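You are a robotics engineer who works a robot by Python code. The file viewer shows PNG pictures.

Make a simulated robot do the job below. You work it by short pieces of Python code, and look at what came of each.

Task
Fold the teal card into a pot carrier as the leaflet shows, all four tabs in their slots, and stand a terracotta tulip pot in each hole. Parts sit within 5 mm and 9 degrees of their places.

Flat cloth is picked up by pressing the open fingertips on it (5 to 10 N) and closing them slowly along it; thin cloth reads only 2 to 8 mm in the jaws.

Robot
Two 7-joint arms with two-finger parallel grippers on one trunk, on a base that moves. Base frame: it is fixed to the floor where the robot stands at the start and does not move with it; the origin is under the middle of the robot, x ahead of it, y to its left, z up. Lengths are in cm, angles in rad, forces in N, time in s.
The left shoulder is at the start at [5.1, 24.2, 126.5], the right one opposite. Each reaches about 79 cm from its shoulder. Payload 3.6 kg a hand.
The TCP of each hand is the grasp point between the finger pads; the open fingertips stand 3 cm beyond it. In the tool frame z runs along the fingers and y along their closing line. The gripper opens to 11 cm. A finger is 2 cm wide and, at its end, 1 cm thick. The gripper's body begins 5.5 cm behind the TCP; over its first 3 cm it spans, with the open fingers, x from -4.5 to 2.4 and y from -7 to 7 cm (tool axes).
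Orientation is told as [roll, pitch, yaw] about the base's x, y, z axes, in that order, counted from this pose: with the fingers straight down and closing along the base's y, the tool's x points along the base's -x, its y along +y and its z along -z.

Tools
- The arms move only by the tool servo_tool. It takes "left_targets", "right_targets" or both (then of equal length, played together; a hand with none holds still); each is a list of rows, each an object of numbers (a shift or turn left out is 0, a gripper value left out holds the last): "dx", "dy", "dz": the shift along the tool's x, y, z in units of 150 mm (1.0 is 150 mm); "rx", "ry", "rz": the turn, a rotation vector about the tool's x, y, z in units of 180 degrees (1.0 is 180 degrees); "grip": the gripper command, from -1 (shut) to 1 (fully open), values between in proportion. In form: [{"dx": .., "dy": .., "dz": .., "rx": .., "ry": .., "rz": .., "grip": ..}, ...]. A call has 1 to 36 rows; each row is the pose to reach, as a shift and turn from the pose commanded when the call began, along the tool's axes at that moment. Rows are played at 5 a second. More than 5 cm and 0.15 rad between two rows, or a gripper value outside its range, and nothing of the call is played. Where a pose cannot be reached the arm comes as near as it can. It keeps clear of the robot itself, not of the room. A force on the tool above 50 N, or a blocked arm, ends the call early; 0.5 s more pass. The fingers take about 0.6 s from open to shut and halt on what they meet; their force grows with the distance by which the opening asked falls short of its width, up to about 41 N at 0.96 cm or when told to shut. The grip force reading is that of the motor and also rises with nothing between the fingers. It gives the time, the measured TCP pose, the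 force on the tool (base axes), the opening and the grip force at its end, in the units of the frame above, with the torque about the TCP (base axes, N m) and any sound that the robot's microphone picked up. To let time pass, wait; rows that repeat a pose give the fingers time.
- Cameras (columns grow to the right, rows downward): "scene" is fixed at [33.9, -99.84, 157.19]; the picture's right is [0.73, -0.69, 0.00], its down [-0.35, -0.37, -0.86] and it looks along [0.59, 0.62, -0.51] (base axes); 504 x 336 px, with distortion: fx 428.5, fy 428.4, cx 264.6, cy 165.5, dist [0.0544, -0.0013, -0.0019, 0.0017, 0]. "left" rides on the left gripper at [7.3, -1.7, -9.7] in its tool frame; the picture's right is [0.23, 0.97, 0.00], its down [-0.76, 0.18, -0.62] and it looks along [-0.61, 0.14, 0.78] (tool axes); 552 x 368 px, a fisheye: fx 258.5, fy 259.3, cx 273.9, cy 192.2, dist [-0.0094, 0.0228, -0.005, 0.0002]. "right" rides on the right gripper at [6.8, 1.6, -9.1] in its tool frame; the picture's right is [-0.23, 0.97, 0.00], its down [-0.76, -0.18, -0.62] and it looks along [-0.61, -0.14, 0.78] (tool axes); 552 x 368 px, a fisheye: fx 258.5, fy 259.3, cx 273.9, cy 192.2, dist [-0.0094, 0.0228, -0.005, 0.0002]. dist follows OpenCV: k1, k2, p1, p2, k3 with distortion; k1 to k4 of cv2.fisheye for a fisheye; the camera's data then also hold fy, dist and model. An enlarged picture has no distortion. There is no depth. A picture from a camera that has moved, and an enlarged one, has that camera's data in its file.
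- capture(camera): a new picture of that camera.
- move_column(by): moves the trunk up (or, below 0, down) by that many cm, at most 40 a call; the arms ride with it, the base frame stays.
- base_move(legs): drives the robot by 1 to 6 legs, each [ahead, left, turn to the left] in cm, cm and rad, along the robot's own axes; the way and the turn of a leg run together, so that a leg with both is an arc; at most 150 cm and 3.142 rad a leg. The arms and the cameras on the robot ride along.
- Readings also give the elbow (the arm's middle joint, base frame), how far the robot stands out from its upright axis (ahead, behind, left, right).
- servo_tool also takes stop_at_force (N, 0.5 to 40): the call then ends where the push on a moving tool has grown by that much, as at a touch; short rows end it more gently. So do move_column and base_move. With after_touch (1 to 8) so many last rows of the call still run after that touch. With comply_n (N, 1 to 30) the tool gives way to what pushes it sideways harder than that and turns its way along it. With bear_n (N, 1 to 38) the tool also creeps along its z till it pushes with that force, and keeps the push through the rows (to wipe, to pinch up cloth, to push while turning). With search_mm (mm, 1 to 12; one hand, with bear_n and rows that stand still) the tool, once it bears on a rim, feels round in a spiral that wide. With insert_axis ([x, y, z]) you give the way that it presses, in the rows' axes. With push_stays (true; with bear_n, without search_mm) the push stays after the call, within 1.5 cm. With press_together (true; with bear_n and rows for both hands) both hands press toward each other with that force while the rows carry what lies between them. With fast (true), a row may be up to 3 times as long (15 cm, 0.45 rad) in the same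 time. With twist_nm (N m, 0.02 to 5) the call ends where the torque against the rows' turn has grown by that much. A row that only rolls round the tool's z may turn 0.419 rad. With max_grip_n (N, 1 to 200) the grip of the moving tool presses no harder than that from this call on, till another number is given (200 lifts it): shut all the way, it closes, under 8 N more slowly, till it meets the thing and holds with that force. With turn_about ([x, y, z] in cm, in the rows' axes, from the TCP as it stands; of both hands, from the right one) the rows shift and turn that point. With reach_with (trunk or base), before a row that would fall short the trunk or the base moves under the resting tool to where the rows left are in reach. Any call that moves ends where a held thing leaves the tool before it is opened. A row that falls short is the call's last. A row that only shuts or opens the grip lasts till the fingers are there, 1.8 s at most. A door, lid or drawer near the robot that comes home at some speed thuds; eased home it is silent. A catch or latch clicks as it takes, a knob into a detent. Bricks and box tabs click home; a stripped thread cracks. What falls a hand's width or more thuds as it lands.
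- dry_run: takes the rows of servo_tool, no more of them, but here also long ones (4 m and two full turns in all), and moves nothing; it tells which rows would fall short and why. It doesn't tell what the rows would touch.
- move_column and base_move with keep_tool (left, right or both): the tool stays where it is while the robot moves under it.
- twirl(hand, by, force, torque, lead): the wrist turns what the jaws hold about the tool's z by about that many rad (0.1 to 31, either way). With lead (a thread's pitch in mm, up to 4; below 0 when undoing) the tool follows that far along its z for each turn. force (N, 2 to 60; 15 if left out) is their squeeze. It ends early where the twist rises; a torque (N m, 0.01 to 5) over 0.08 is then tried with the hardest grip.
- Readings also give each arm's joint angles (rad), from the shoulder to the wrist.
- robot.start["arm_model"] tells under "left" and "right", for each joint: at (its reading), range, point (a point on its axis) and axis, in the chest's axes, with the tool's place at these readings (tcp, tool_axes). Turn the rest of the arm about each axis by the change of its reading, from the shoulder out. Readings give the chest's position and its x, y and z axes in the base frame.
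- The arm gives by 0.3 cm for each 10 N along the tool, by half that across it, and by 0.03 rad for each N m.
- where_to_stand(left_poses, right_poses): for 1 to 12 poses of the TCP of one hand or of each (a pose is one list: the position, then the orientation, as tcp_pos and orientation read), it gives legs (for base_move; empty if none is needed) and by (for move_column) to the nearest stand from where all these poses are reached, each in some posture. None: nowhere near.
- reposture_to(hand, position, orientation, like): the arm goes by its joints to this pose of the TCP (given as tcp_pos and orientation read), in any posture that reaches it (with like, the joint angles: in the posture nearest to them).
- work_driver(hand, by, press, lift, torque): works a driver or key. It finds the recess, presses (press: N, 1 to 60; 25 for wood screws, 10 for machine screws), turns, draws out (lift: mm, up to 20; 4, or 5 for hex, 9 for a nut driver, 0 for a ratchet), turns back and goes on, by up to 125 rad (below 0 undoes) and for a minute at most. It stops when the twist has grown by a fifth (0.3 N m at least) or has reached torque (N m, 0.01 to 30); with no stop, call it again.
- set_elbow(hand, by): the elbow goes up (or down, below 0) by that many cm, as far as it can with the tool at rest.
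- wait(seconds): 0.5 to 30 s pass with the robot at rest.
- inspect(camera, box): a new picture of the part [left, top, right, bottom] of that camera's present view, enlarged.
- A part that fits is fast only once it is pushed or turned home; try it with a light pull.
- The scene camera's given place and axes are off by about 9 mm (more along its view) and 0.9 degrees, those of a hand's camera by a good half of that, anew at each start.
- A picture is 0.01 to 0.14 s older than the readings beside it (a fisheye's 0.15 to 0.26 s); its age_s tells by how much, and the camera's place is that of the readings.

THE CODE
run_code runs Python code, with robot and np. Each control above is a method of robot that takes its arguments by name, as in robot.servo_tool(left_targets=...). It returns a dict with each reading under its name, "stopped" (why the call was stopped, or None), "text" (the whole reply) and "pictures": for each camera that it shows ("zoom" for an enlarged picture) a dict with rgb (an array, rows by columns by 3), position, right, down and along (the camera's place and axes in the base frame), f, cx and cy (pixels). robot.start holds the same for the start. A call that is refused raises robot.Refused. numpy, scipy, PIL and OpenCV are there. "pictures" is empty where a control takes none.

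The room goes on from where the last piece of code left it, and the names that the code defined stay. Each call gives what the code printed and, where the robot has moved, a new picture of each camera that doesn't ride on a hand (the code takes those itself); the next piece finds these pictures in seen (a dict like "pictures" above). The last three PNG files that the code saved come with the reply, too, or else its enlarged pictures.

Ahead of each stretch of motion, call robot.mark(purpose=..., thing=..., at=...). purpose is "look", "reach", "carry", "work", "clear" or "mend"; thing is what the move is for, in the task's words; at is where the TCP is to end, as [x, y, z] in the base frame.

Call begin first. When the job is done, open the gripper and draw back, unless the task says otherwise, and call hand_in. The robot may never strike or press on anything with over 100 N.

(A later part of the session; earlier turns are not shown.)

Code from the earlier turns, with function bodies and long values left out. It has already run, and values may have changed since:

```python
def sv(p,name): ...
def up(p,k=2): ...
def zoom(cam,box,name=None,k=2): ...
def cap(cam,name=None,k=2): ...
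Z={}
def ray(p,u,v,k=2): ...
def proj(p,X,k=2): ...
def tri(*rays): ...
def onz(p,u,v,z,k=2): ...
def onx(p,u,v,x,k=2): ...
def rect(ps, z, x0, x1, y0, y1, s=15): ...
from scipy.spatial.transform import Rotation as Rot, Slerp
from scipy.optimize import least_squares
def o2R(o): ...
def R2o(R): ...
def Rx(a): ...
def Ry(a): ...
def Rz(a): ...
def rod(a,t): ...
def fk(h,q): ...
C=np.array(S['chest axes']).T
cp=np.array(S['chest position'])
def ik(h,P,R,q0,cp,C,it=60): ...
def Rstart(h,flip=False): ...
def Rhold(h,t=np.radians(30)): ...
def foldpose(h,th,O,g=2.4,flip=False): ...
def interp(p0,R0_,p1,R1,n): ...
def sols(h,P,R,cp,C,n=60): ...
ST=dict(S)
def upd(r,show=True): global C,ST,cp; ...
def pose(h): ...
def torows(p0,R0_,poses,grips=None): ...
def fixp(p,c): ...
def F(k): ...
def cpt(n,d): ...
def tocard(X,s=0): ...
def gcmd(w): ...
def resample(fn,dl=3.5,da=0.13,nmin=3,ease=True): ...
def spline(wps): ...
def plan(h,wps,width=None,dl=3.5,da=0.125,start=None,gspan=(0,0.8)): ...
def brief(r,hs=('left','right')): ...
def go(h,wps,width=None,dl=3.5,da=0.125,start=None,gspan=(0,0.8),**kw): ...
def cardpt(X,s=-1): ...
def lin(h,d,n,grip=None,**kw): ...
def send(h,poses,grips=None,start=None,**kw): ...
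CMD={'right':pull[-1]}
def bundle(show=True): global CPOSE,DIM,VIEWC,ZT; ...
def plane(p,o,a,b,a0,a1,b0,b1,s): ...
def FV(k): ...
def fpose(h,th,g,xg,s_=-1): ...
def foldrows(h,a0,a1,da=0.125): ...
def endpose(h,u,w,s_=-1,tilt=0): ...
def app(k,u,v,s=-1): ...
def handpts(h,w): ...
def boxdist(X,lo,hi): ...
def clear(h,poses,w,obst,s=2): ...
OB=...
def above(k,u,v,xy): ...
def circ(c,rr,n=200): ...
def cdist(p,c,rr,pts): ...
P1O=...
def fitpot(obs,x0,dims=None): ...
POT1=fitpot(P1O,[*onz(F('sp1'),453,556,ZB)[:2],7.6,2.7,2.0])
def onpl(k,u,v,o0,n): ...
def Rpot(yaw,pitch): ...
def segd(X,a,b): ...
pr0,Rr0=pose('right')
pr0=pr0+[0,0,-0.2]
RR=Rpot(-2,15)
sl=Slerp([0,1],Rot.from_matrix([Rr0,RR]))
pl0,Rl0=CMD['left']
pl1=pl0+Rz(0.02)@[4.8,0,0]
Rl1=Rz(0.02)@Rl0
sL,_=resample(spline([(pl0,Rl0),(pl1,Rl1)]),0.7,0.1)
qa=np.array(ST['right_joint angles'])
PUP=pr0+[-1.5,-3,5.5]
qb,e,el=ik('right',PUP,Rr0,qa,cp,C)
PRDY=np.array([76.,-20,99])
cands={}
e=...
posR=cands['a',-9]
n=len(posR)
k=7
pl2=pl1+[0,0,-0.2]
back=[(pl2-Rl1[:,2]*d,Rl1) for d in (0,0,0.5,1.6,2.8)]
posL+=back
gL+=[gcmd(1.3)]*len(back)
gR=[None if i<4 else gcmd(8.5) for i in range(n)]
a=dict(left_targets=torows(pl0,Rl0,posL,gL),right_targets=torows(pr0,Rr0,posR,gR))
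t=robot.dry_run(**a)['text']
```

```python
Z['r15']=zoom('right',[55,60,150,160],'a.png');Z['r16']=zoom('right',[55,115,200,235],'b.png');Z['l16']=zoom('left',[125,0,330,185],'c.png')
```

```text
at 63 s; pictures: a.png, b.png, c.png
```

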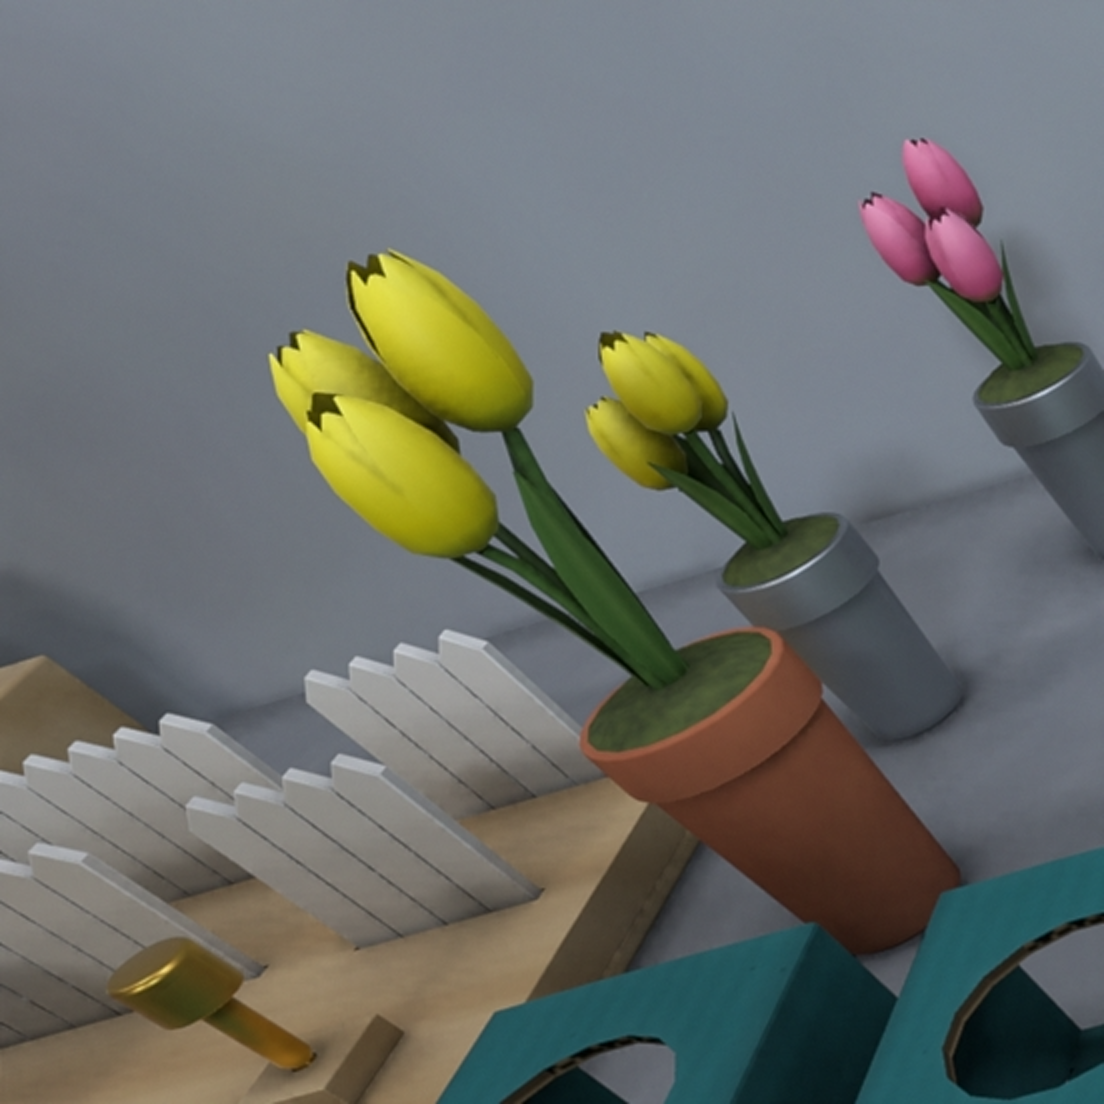

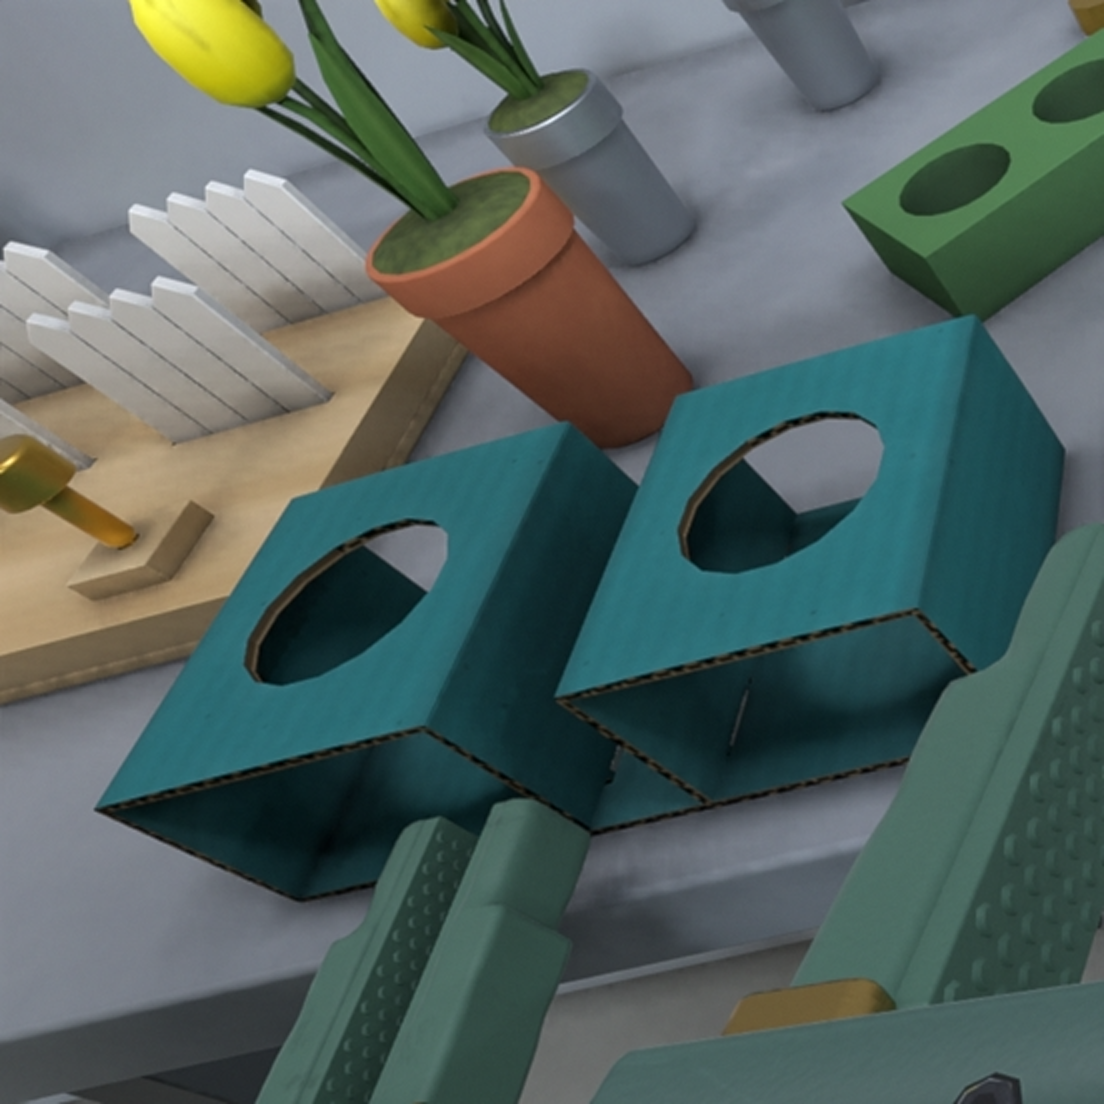

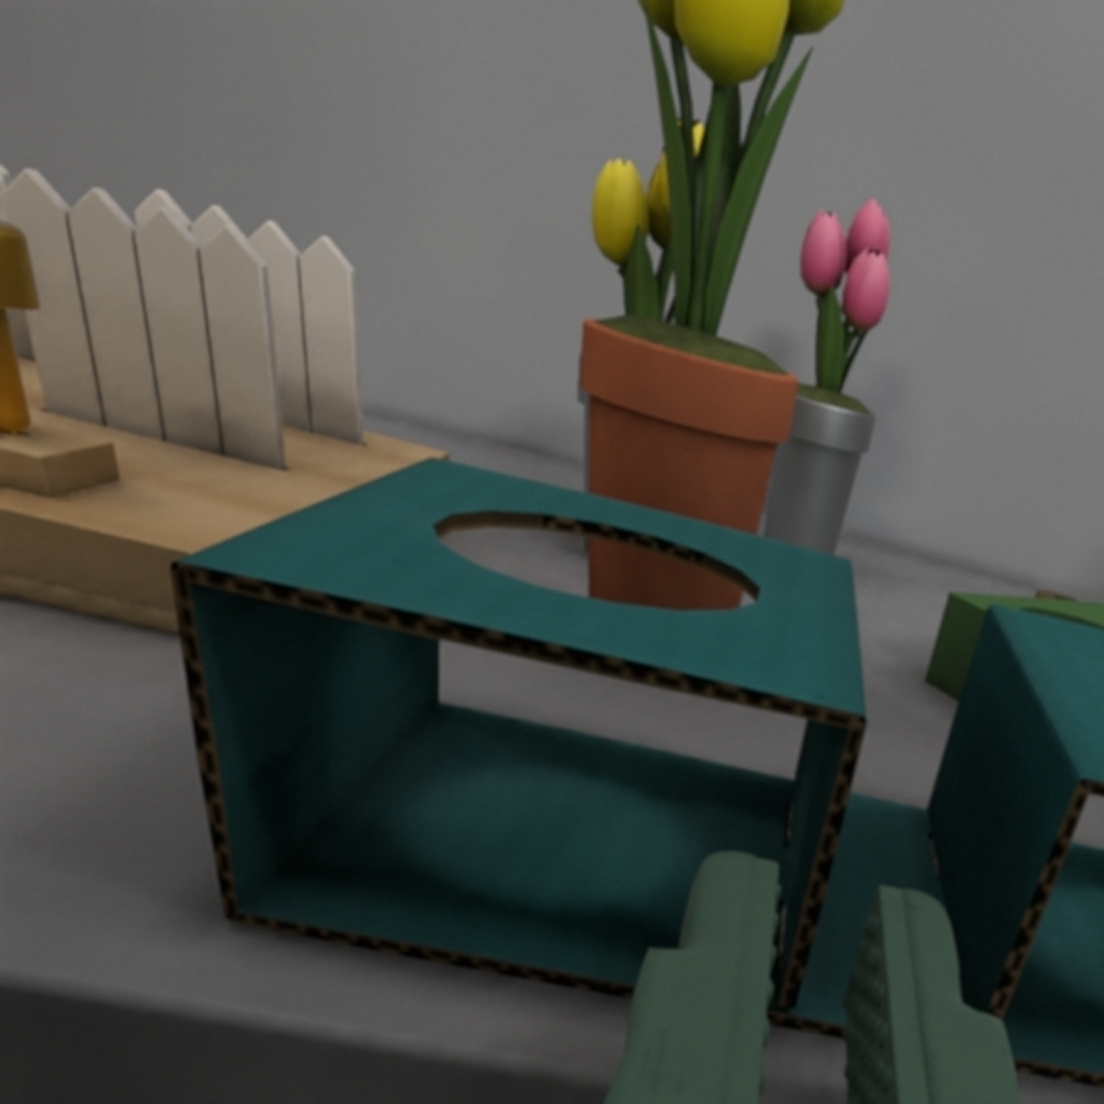

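```python
cor={'Lno':dict(s15=(279,342),r16=(97,806),l16=(177,561)),'Lni':dict(s15=(372,402),r16=(426,727),l16=(861,712)),'Lfo':dict(s15=(449,276),r16=(293,497),l16=(433,459)),'Lfi':dict(s15=(543,329),r16=(567,422),l16=(849,560)),
'Rni':dict(s15=(410,426),r16=(557,696)),'Rno':dict(s15=(518,494),r16=(917,607)),'Rfi':dict(s15=(582,352),r16=(677,395)),'Rfo':dict(s15=(690,414),r16=(973,315))}
CO={}
for n,d in cor.items():
    X,e=tri(*[ray(F(k),*uv) for k,uv in d.items()]);CO[n]=np.mean([onz(F(k),*uv,91.15) for k,uv in d.items() if k!='l16'],0);print(n,X,e,[onz(F(k),*uv,91.15)[:2] for k,uv in d.items()])
HL=np.mean([CO[k] for k in CO if k[0]=='L'],0);HR=np.mean([CO[k] for k in CO if k[0]=='R'],0);print(HL,HR,np.arctan2(HR[0]-HL[0],HL[1]-HR[1]))
POT1=fitpot(P1O+[('r15','t',[(581,741),(780,636),(620,763),(700,733),(760,683),(740,628)]),('l16','t',[(584,321),(797,379)])],POT1)
print('rim bottom',onx(F('l16'),690,428,POT1[0]-2.7),'rim top',onx(F('l16'),695,357,POT1[0]-2.7))
# tulip heads: tips
def headfit(obs,c):
    def res(x):
        X=[c[0]+1.6*np.cos(x[0]),c[1]+1.6*np.sin(x[0]),x[1]];return np.concatenate([proj(F(k),X)[0]-uv for k,uv in obs])
    best=min((least_squares(res,[a,102]) for a in (0,2,4)),key=lambda s:s.cost);return np.degrees(best.x[0])%360,best.x[1],best.fun
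for obs in ([('sp1',(367,134)),('r15',(323,408))],[('sp1',(453,80)),('r15',(370,265))],[('sp1',(401,80)),('r15',(291,345))]): print(headfit(obs,POT1))
print('low head from left cam',onx(F('l16'),730,10,POT1[0]-1.5))
```

```text
Lno [86.35 14.99 90.97] [0.26, 0.28, 0.04] [array([85.9 , 14.59]), array([86.48, 14.66]), array([85.83, 14.74])]
Lni [86.41  5.82 91.15] [0.22, 0.22, 0.07] [array([86.16,  5.78]), array([86.62,  5.74]), array([86.57,  5.86])]
Lfo [96.66 15.08 91.06] [0.27, 0.33, 0.1] [array([96.25, 14.86]), array([96.91, 14.87]), array([96.11, 14.99])]
Lfi [96.75  6.1  91.22] [0.25, 0.3, 0.1] [array([96.55,  6.24]), array([97.15,  6.06]), array([97.12,  6.18])]
Rni [85.58  0.98 92.14] [0.07, 0.07] [array([86.29,  2.42]), array([86.66,  2.34])]
Rno [86.55 -6.79 91.38] [0.07, 0.07] [array([86.64, -6.56]), array([86.88, -6.54])]
Rfi [95.92  1.62 91.89] [0.01, 0.01] [array([96.61,  2.76]), array([97.1,  2.6])]
Rfo [96.54 -6.67 91.56] [0.06, 0.06] [array([96.86, -6.19]), array([97.3 , -6.27])]
[91.5  10.35 91.15] [91.79 -1.93 91.15] 0.023502290739835726
[104.63  10.88   7.74   2.89   2.01] 12.774162023298356
rim bottom [101.93  10.61  92.26] rim top [101.93  10.7   93.7 ]
(np.float64(191.62308909317332), np.float64(101.92829781948022), array([11.06,  0.53, -4.53,  3.66]))
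(np.float64(306.5270568893369), np.float64(103.28751553311432), array([  5.92,   0.41, -16.83,  15.61]))
(np.float64(55.41497478606195), np.float64(102.55831908072284), array([10.9 , -0.5 , -5.37,  5.14]))
low head from left cam [103.13  10.98  99.72]
at 63 s; pictures: none, as the robot has not moved
```

```python
RP=Rpot(2,30);PC1=np.array([104.6,11.0,92.95]);PG1=PC1-RP[:,2]*1.5
pl0,Rl0=CMD['left'];sl=Slerp([0,1],Rot.from_matrix([Rl0,RP]))
posL,_=resample(spline([(pl0,Rl0),(pl0+[0.3,0.8,5],sl(0.4).as_matrix()),(np.array([90,9.5,97]),sl(0.9).as_matrix()),(PG1-RP[:,2]*4,RP)]),2.5,0.11)
clear('left',posL+[(PG1,RP)],8.5,{'carrier':([-0.4,-10.5,0],[10.2,11,4.95]),'table':OB['table']},3)
print(np.array([p for p,R in posL])[:,2])
t=robot.dry_run(left_targets=torows(pl0,Rl0,posL+[(PG1,RP),(PG1+[0,0,6.5],RP)]))['text'];print(t)
if 'every row' in t:
    robot.mark(purpose='reach',thing='terracotta tulip pot',at=list(PG1))
    r=send('left',posL,[None if i<3 else gcmd(8.5) for i in range(len(posL))],start=CMD['left']);CMD['left']=posL[-1]
    Z['l17']=zoom('left',[180,20,390,230],'a.png');zoom('scene',[105,85,240,205],'b.png')
```

```text
carrier [1.  1.1 1.3 2.1 3.  3.5 3.6 3.5 3.4 4.  3.6 3.4 1.4]
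   table [2.5 4.  6.  7.4 8.2 8.7 8.8 8.7 8.5 8.1 7.6 7.4 5.4]
[89.57 91.21 93.49 95.13 96.12 96.75 97.   96.97 96.81 96.41 95.97 95.7 ]
every row is in reach
t 65.9 stopped None ["left joints allow a turn about the tool's z of: [2.269, -2.094]"]
  left [99.8, 10.96, 95.48] [-0.022, 1.044, -3.123] F [0.3, -0.4, 0.0] M [-0.02, 0.02, 0.0] open 8.49 0.0 q [0.892, 0.079, -0.916, 1.107, 0.105, -1.063, -1.841]
  right [75.93, -19.88, 98.9] [0.005, 1.303, 3.107] F [-0.4, 0.1, -0.4] M [0.0, 0.02, 0.0] open 8.52 0.1 q [0.681, 1.005, -1.435, 2.3, -0.117, -1.644, -0.96]
at 66 s; pictures: scene, a.png, b.png
```

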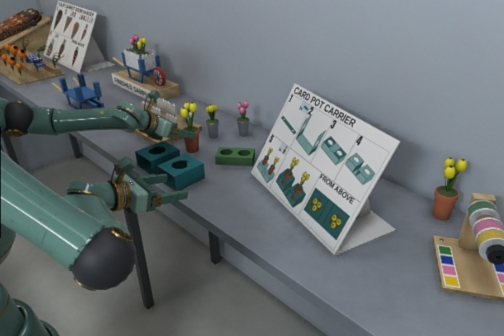

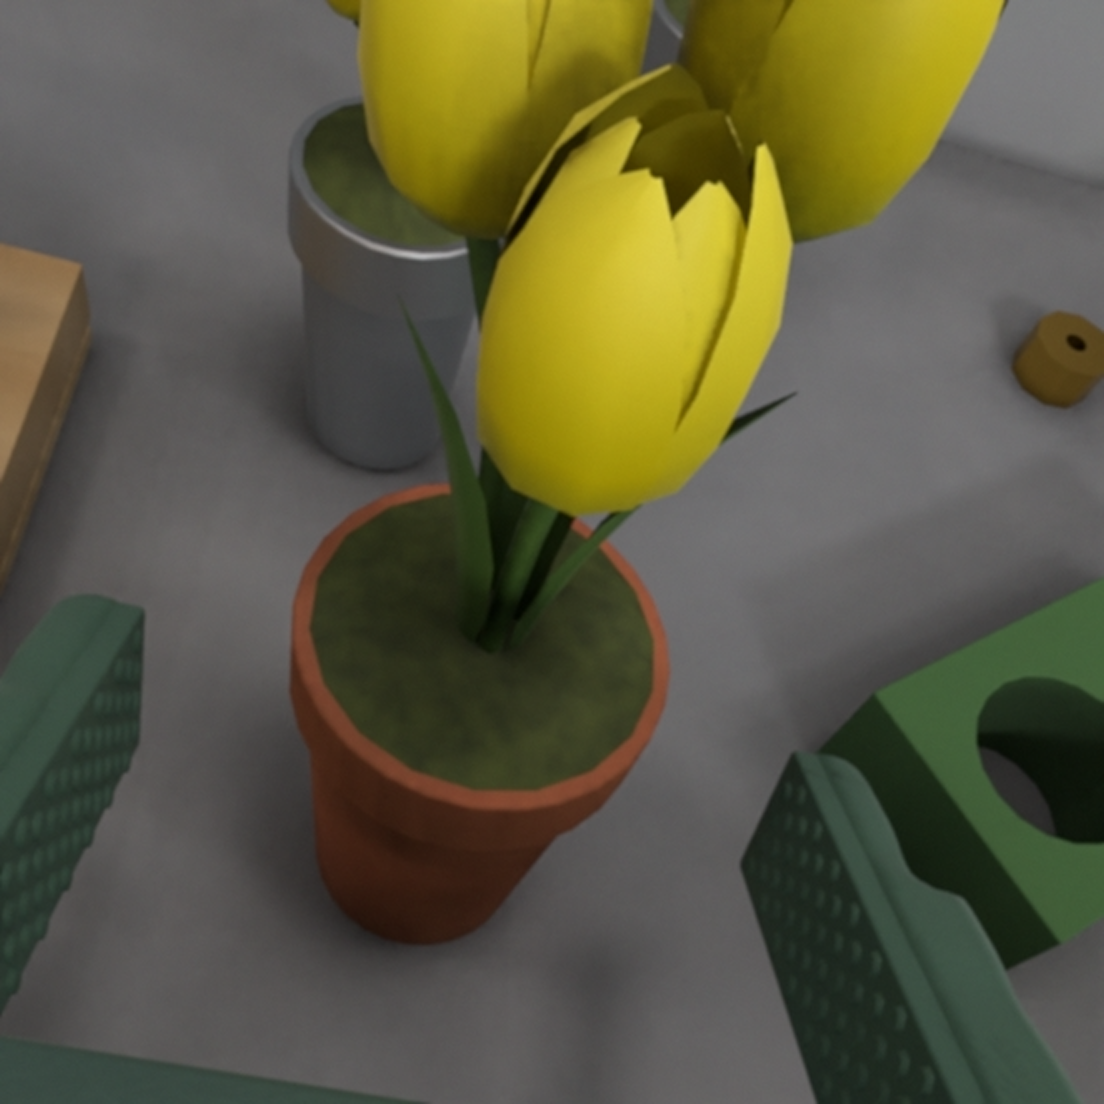

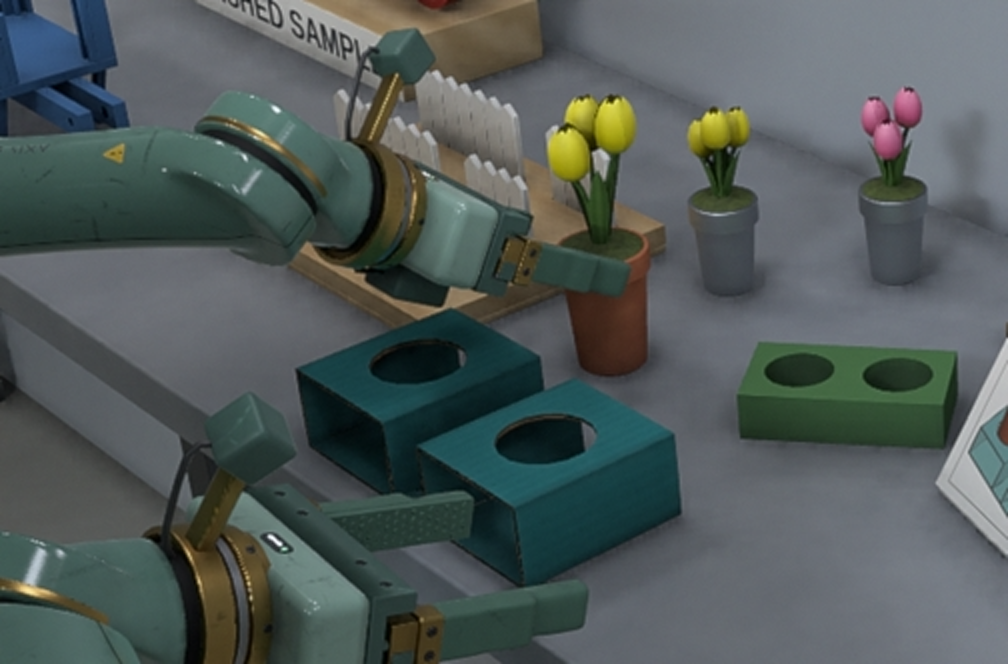

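```python
Z['s17']=zoom('scene',[125,100,205,165],'b.png');Z['r17']=zoom('right',[10,90,140,230],'a.png');Z['l18']=cap('left','c.png')
x=fitpot([('l17','t',[(294,620),(310,560),(350,519),(420,487),(610,545),(652,600),(668,660),(655,725),(610,783),(560,804),(510,809),(440,800),(370,766),(315,700)]),('l17','b',[(322,880),(360,927),(420,944),(470,932)])],POT1)
```

```text
[104.3   11.06   7.63   2.77   2.07] 2.397375412096799
at 66 s; pictures: b.png, a.png, c.png
```

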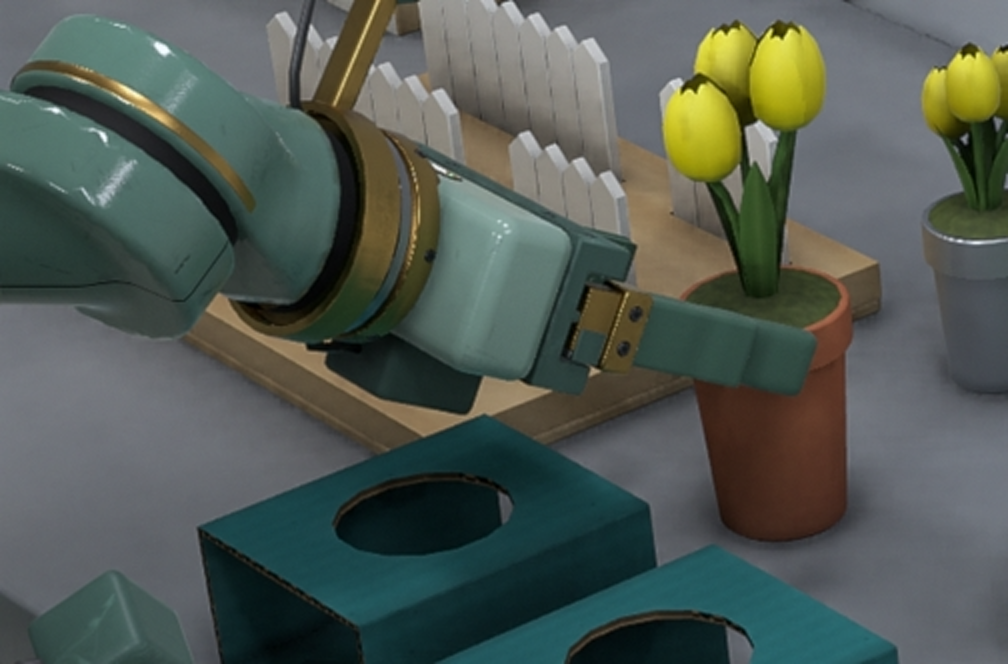

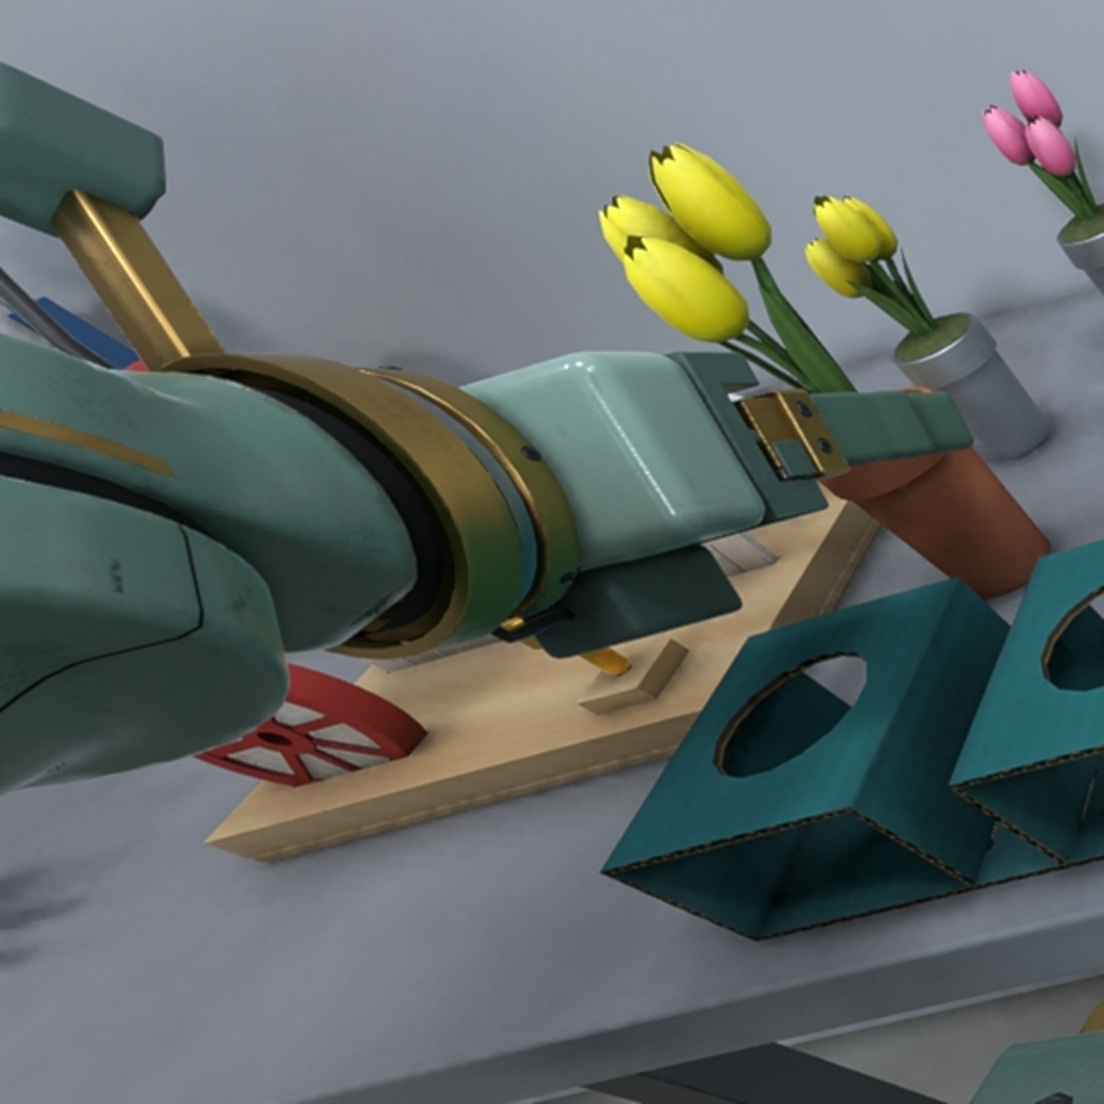

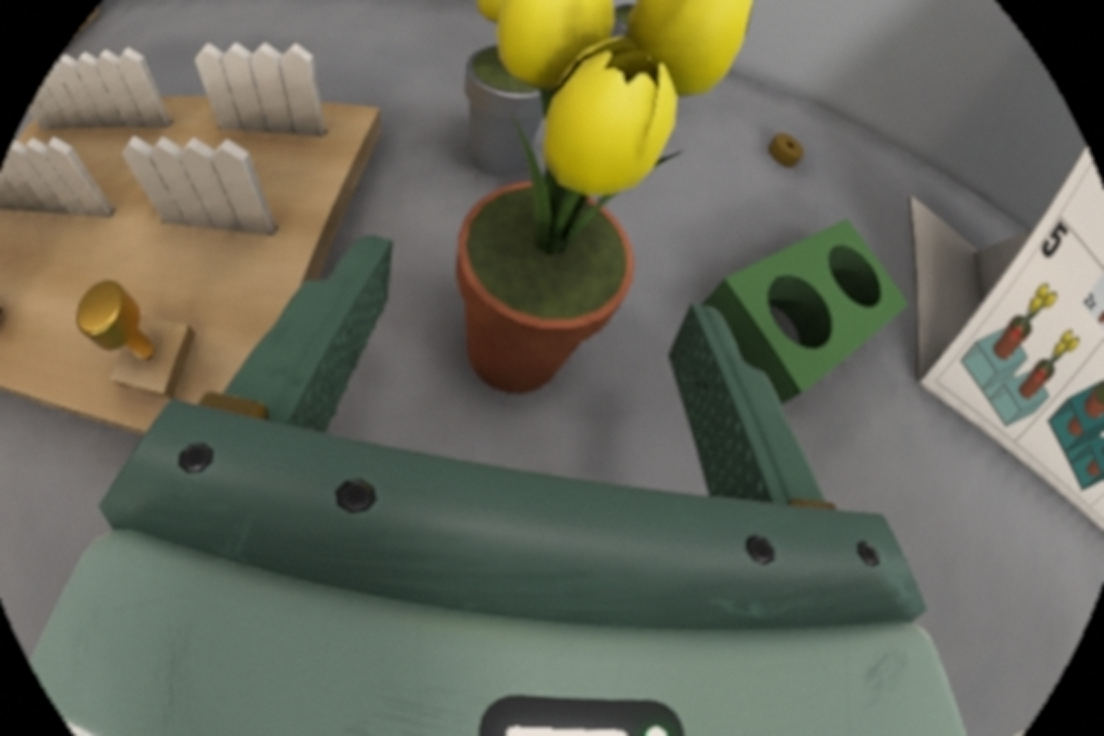

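```python
P,R=pose('left')
for n,a,b in (('housing low front',(467,413),(742,608)),('housing back',(360,390),(558,657)),('rail low front',(582,394),(829,506)),('body back low',(462,372),(672,540)),('body back top',(503,222),(575,360)),('fingertip',(817,336),(948,393))):
    X,e=tri(ray(F('s17'),*a),ray(F('r17'),*b));print(n,X,e,R.T@(X-P))
    if 'housing' in n:
        for k,uv in(('s17',a),('r17',b)):
            Y=onpl(k,*uv,P+R[:,1]*1.9,R[:,1]);print('     ',k,Y,R.T@(Y-P))
print(headfit([('l17',(690,150))],x))
```

```text
housing low front [92.09  8.46 95.16] [0.02, 0.02] [-4.18  2.21 -6.59]
      s17 [92.27  8.78 94.96] [-4.26  1.9  -6.33]
      r17 [92.33  8.78 95.02] [-4.17  1.9  -6.3 ]
housing back [88.91  9.73 96.92] [0.57, 0.57] [ -4.24   0.8  -10.18]
      s17 [88.85  8.63 97.02] [ -4.2    1.9  -10.32]
      r17 [87.61  8.57 97.84] [ -4.12   1.9  -11.81]
rail low front [93.82  4.59 96.65] [0.05, 0.05] [-2.06  6.13 -5.99]
body back low [90.27  5.36 98.54] [0.29, 0.29] [-2.2   5.21 -9.98]
body back top [ 92.15   4.81 102.66] [0.0, 0.0] [  2.3    5.78 -10.45]
fingertip [102.72   5.37  95.15] [0.01, 0.01] [1.14 5.7  2.48]
(np.float64(339.9247886102322), np.float64(99.84276361004228), array([-0.,  0.]))
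at 66 s; pictures: none, as the robot has not moved
```

```python
T=onz(F('l17'),690,150,101.7);print('low tulip',T-np.r_[x[:2],0],np.degrees(np.arctan2(T[1]-x[1],T[0]-x[0])))
PC1=np.array([104.45,11.08,92.95]);PG1=PC1-RP[:,2]*1.5
pl0,_=CMD['left']
poses,_=resample(spline([(pl0,RP),(PG1,RP)]),1.5,0.1)
robot.mark(purpose='reach',thing='terracotta tulip pot',at=list(PG1))
r=send('left',poses+[(PG1,RP)],[None]*len(poses)+[-1],start=CMD['left'],max_grip_n=18);CMD['left']=(PG1,RP)
if 5<r['left_opening']<5.8:
    HLc=np.array([91.15,10.42,92.95+0.26]);PP1=HLc-RP[:,2]*1.5
    poses,_=resample(spline([(PG1,RP),(PG1+[-1.2,0,5.5],RP),(PG1+[-6,-0.3,7],RP),(PP1+[0,0,5.7],RP)]),2.2,0.1)
    print(np.array([p for p,R in poses])-PG1)
    robot.mark(purpose='carry',thing='terracotta tulip pot',at=list(PP1))
    r=send('left',poses,start=CMD['left']);CMD['left']=poses[-1]
Z['s19']=zoom('scene',[115,100,215,190],'b.png');Z['r19']=zoom('right',[25,100,150,235],'a.png');Z['l19']=zoom('left',[150,40,390,260],'c.png')
```

```text
low tulip [ -1.62  -0.08 101.7 ] -177.15649297118313
t 69.7 stopped None ["left joints allow a turn about the tool's z of: [2.094, -2.967]"]
  left [103.06, 11.0, 93.42] [-0.016, 1.046, -3.12] F [0.4, 0.7, 0.1] M [0.01, 0.0, 0.02] open 5.52 15.5 q [0.995, -0.012, -0.963, 0.775, 0.035, -0.833, -1.836]
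  right [75.98, -19.9, 98.99] [0.005, 1.303, 3.107] F [-0.1, -0.2, -0.9] M [-0.01, 0.05, 0.02] open 8.52 0.0 q [0.681, 1.005, -1.435, 2.3, -0.117, -1.644, -0.96]
[[ -0.01   0.     0.68]
 [ -0.12   0.     2.03]
 [ -0.52   0.     4.01]
 [ -1.48  -0.01   5.76]
 [ -3.33  -0.12   6.57]
 [ -5.31  -0.26   6.96]
 [ -7.34  -0.37   6.99]
 [ -9.36  -0.48   6.88]
 [-11.36  -0.57   6.56]
 [-12.67  -0.63   6.19]
 [-13.3   -0.66   5.96]]
t 72.3 stopped None ["left joints allow a turn about the tool's z of: [2.618, -1.396]"]
  left [89.68, 10.49, 99.54] [-0.018, 1.046, -3.12] F [0.8, 0.8, -1.7] M [0.01, 0.04, 0.01] open 5.52 16.0 q [0.668, 0.188, -0.86, 1.693, 0.188, -1.496, -1.785]
  right [75.97, -19.9, 98.99] [0.005, 1.303, 3.107] F [-0.6, -0.1, -0.2] M [0.03, 0.0, -0.01] open 8.52 0.0 q [0.681, 1.005, -1.435, 2.3, -0.117, -1.644, -0.96]
at 72 s; pictures: scene, b.png, a.png, c.png
```

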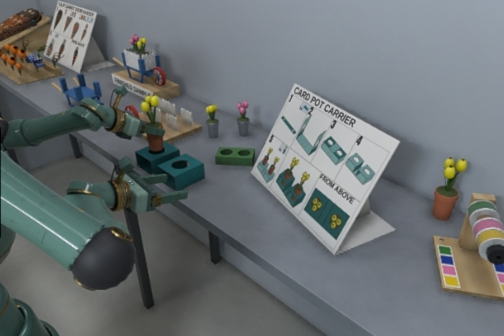

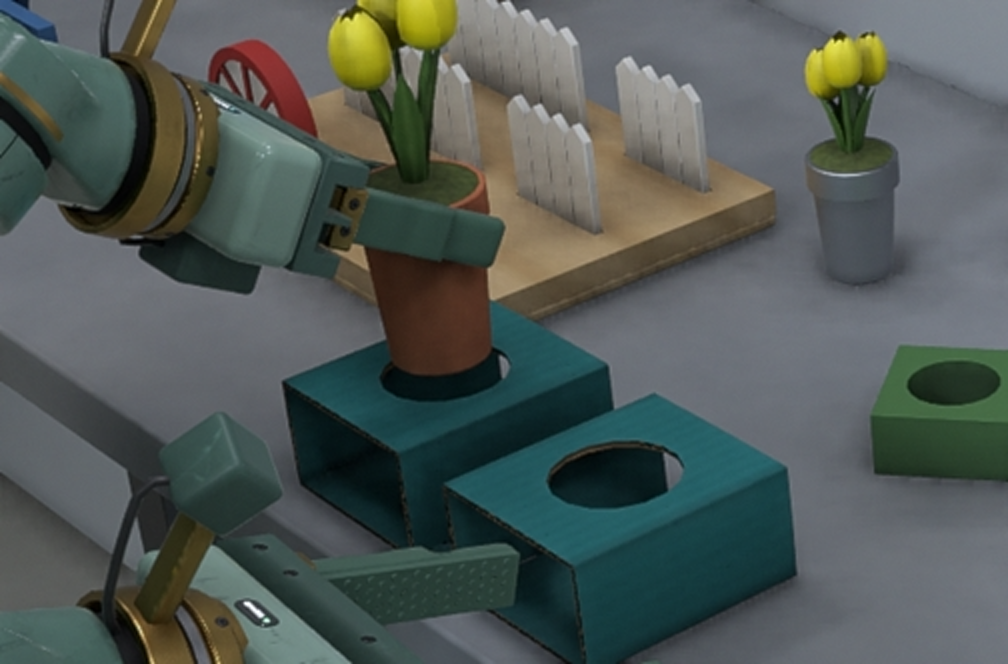

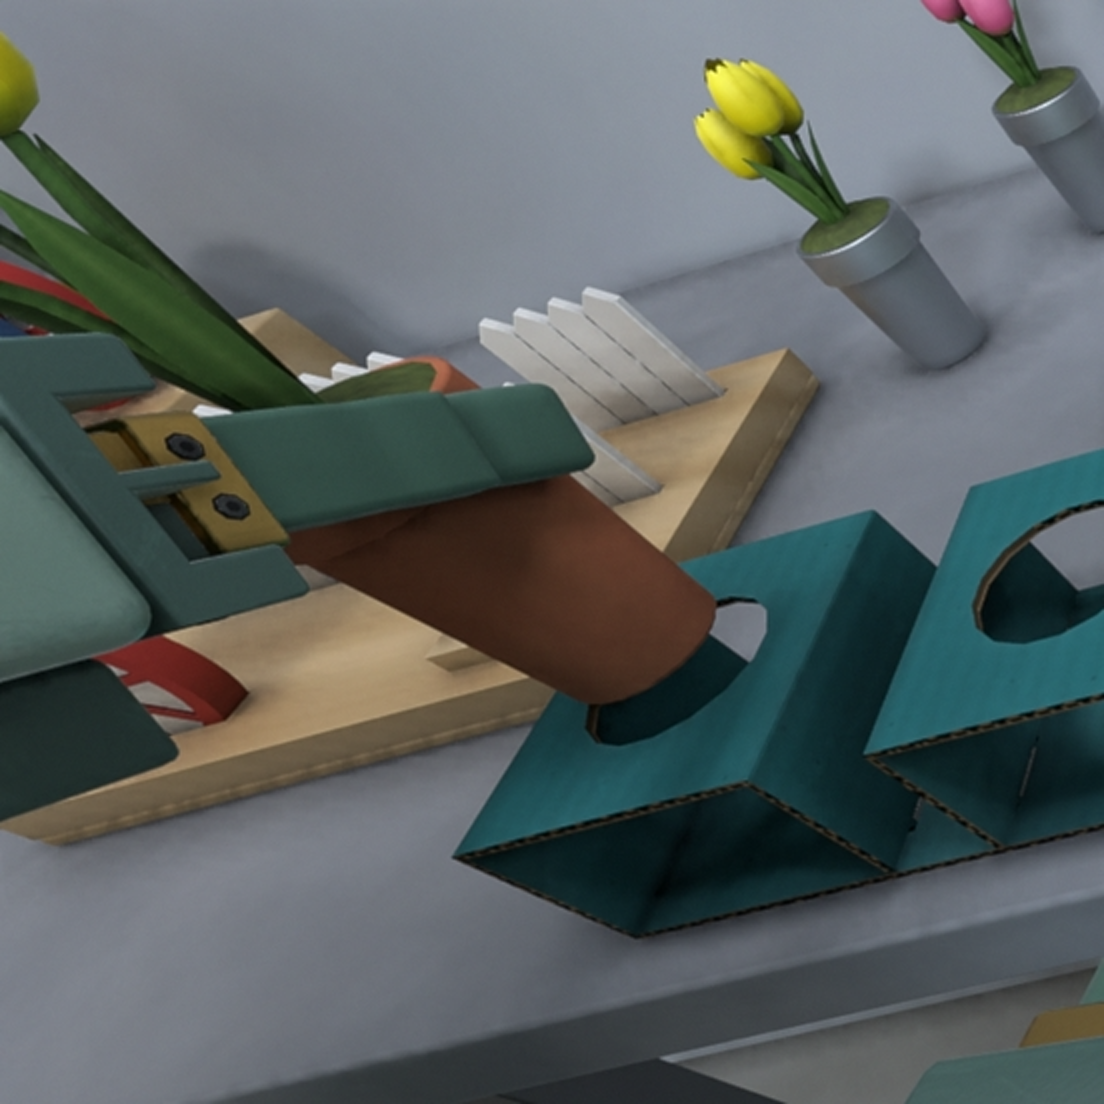

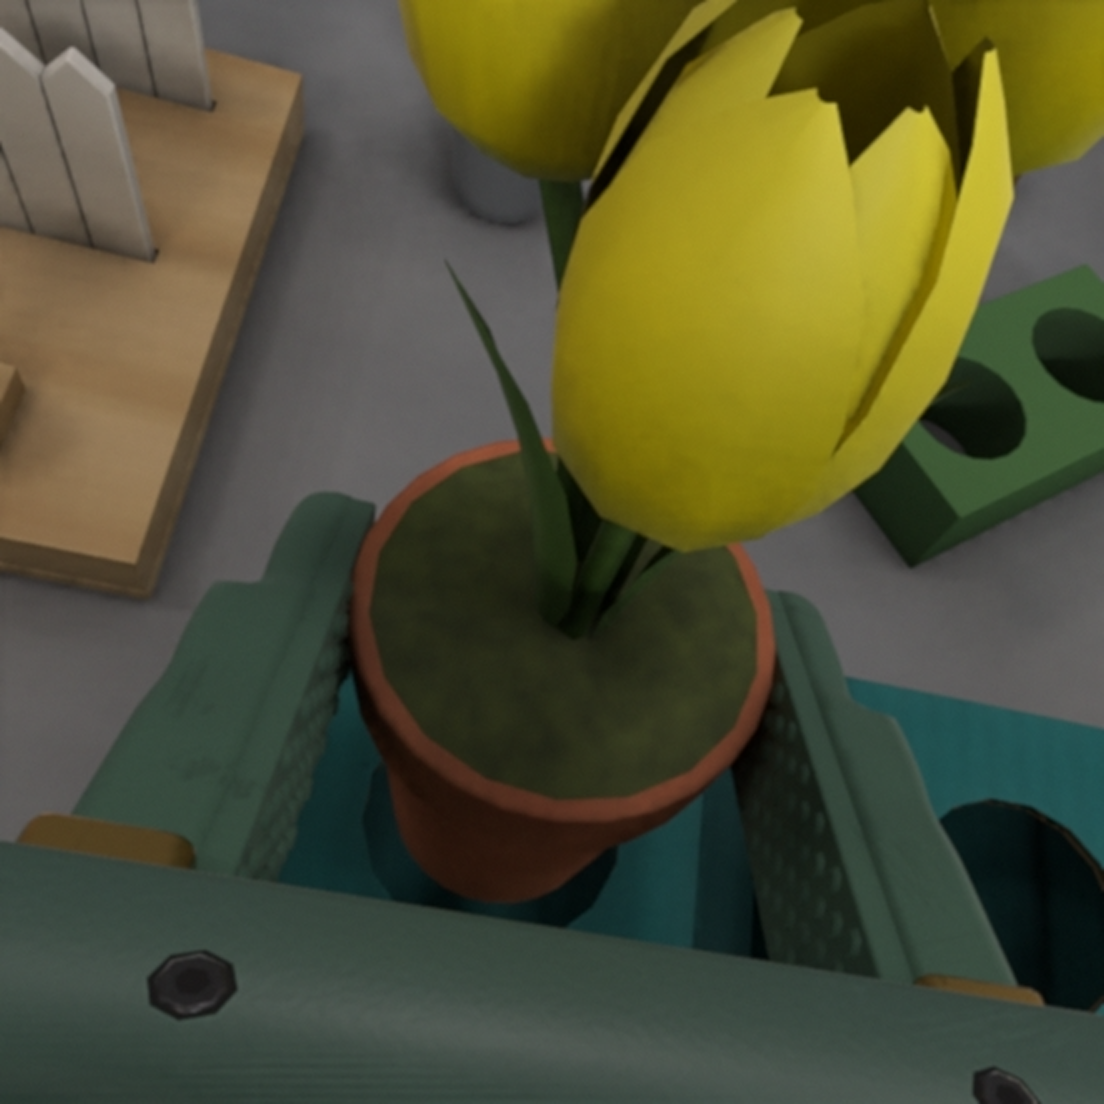

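```python
def fitoff(views):
    def res(x):
        r=[]
        for i,(k,hp,bp) in enumerate(views):
            c=x[3+2*i:5+2*i];r+=cdist(F(k),[*c,91.15],2.7,hp)+cdist(F(k),[*(c+x[:2]),91.15+x[2]],2.07,bp)
        return np.r_[r,(x[2]-0.85)/0.1]
    return res
V=[('s19',[(380,378),(392,393),(440,402),(490,389),(511,364),(500,351)],[(392,360),(412,373),(440,376),(470,369),(492,350)]),
('r19',[(585,725),(598,743),(640,741),(690,715),(750,662),(768,620),(745,597)],[(590,704),(620,701),(660,681),(695,652),(716,615)]),
('l19',[(376,772),(365,820),(372,865),(392,897),(570,925),(598,897),(616,858)],[(405,846),(440,886),(500,902),(550,891)])]
s=least_squares(fitoff(V),[0.01,0.01,0.85,91.2,10.4,91.6,10.4,91.1,10.5],diff_step=None,x_scale=0.1);print(s.x,np.abs(s.fun).max())
s2=least_squares(lambda c:cdist(F('l19'),c,2.77,[(353,610),(375,522),(440,464),(505,441),(760,580),(775,650),(760,722),(700,790),(620,820),(560,820),(470,797),(390,725)]),[91,10.5,99.6]);print('rim',s2.x,np.abs(s2.fun).max())
```

```text
[ 0.08  0.08  0.9  91.26 10.56 91.71 10.83 90.86 10.64] 2.3707325226919784
rim [90.96 10.74 99.78] 2.785279930443356
at 72 s; pictures: none, as the robot has not moved
```

```python
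p0,Rr=CMD['left']
poses=[(p0+[-0.08,-0.08,-d],Rr) for d in (0.7,1.7,2.7,3.7,4.6,5.15,5.45,5.62,5.75,5.87)]
robot.mark(purpose='carry',thing='terracotta tulip pot',at=list(poses[-2][0]))
r=send('left',poses,start=CMD['left'],stop_at_force=4)
CMD['left']=poses[-1] if not r['stopped'] else pose('left')
Z['s20']=zoom('scene',[115,100,215,190],'b.png');Z['r20']=zoom('right',[25,100,150,235],'a.png')
```

```text
t 76.1 stopped stopped in row 10 (left hand): the force on the tool changed by as much as was asked; the commanded pose now lies on the row's line, as far along as the tool got ["left joints allow a turn about the tool's z of: [2.618, -1.571]", "stopped in row 10 (left hand): the force on the tool changed by as much as was asked; the commanded pose now lies on the row's line, as far along as the tool got"]
  left [89.82, 10.22, 93.78] [-0.016, 1.046, -3.12] F [0.8, 0.6, -0.7] M [-0.04, -0.02, 0.01] open 5.52 15.4 q [0.635, 0.201, -0.935, 1.562, 0.058, -1.33, -1.717]
  right [75.96, -19.9, 98.99] [0.005, 1.303, 3.107] F [-0.7, -0.2, 0.3] M [0.01, 0.03, 0.01] open 8.52 0.0 q [0.681, 1.005, -1.435, 2.3, -0.117, -1.644, -0.96]
at 76 s; pictures: scene, b.png, a.png
```

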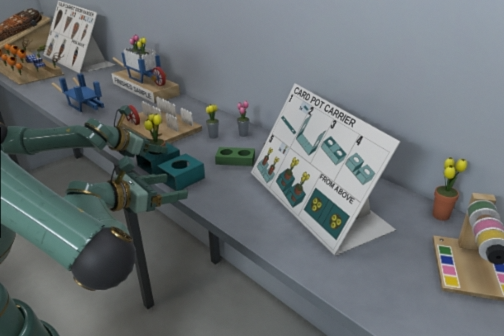

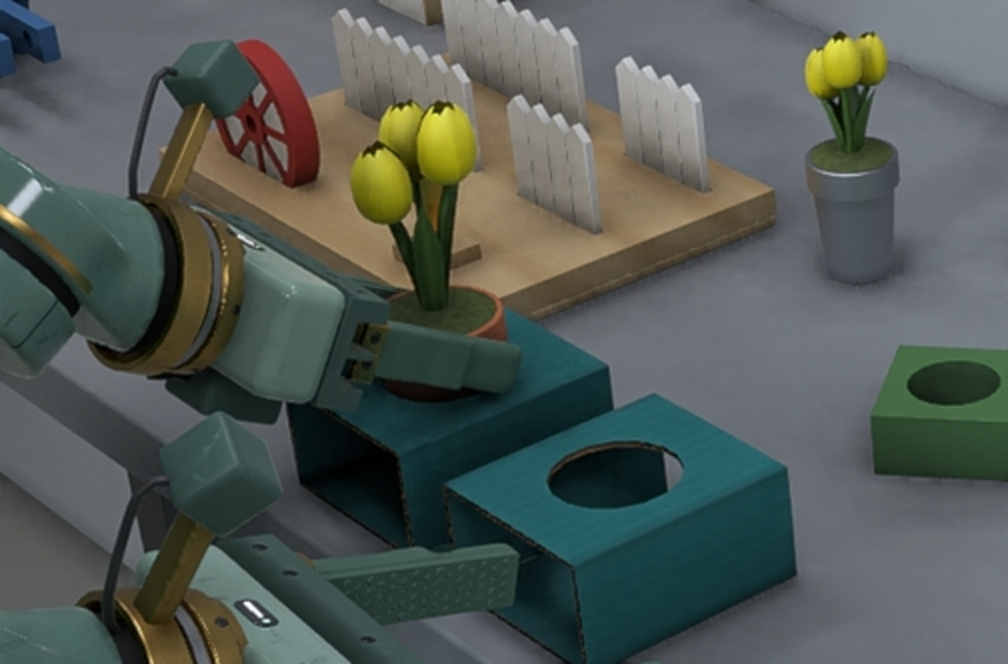

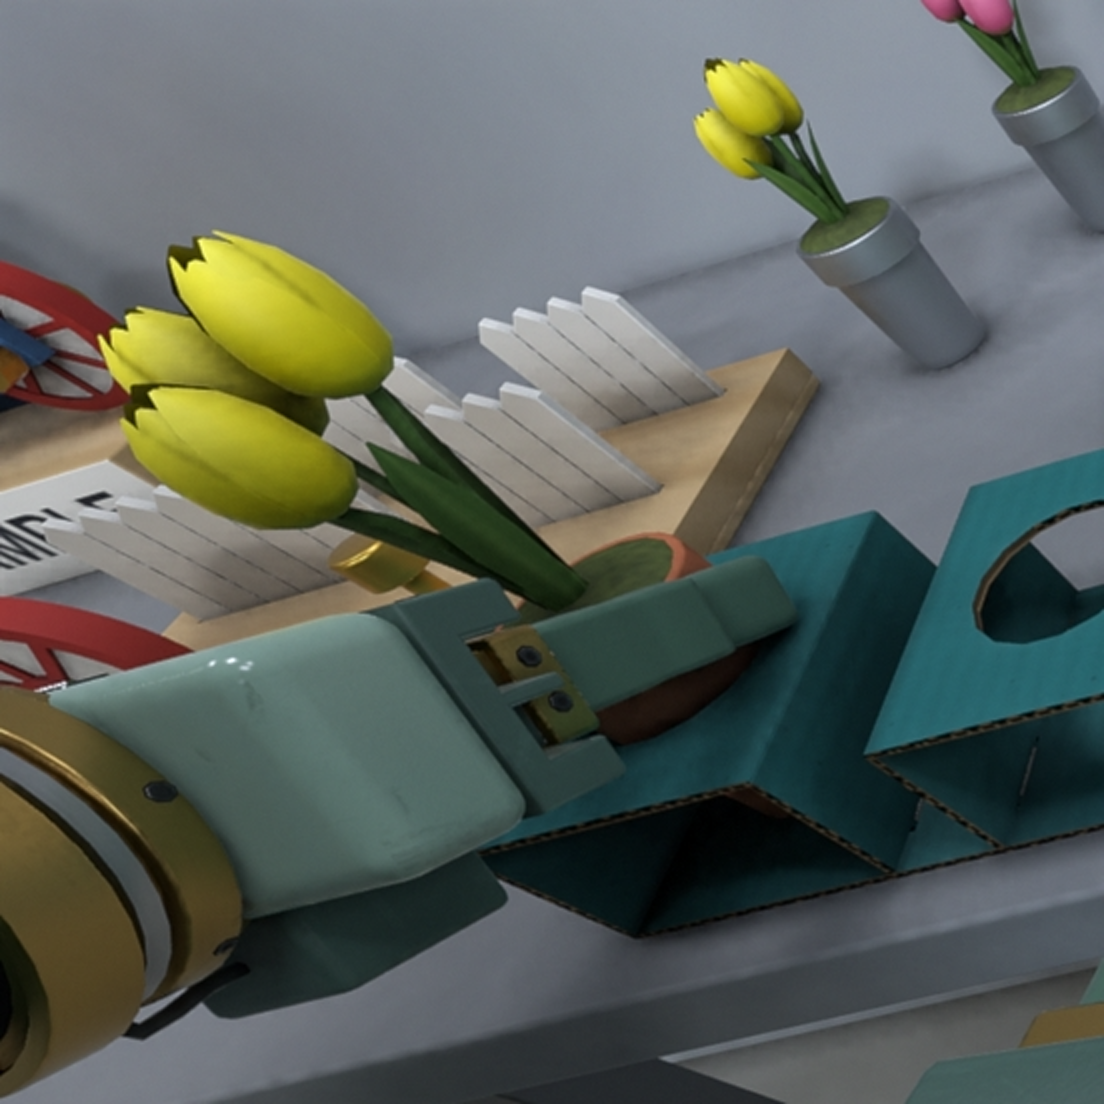

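```python
p0,Rr=CMD['left']
PK=(np.array([75,20,102.]),Rpot(-10,30))
poses,_=resample(spline([(p0,Rr),(p0-Rr[:,2]*6,Rr),PK]),2.5,0.1)
poses=[(p0,Rr)]+poses
t=robot.dry_run(left_targets=torows(p0,Rr,poses))['text'];print(t)
robot.mark(purpose='clear',thing='terracotta tulip pot',at=list(PK[0]))
r=send('left',poses,[gcmd(8.5)]*len(poses),start=CMD['left']);CMD['left']=poses[-1]
Z['s21']=zoom('scene',[115,100,215,190],'b.png');Z['r21']=zoom('right',[25,100,150,235],'a.png');cap('left','c.png');print(ST['stands out'],ST['right_elbow'],ST['robot x, y, heading'])
```

```text
every row is in reach
t 79.8 stopped None ["left joints allow a turn about the tool's z of: [2.443, -2.094]"]
  left [75.01, 20.25, 101.94] [-0.007, 1.048, 2.958] F [0.4, 0.0, -0.3] M [-0.02, 0.02, -0.03] open 8.5 0.1 q [0.337, 0.745, -0.756, 2.4, 0.382, -1.456, -1.834]
  right [75.95, -19.89, 98.99] [0.005, 1.303, 3.107] F [0.9, 0.3, -0.2] M [-0.03, -0.02, 0.02] open 8.52 0.1 q [0.681, 1.005, -1.435, 2.3, -0.117, -1.644, -0.96]
[47.6, 31.8, 51.4, 55.4] [50.0, -46.43, 110.76] [32.28, 1.71, 0.04]
at 80 s; pictures: scene, b.png, a.png, c.png
```

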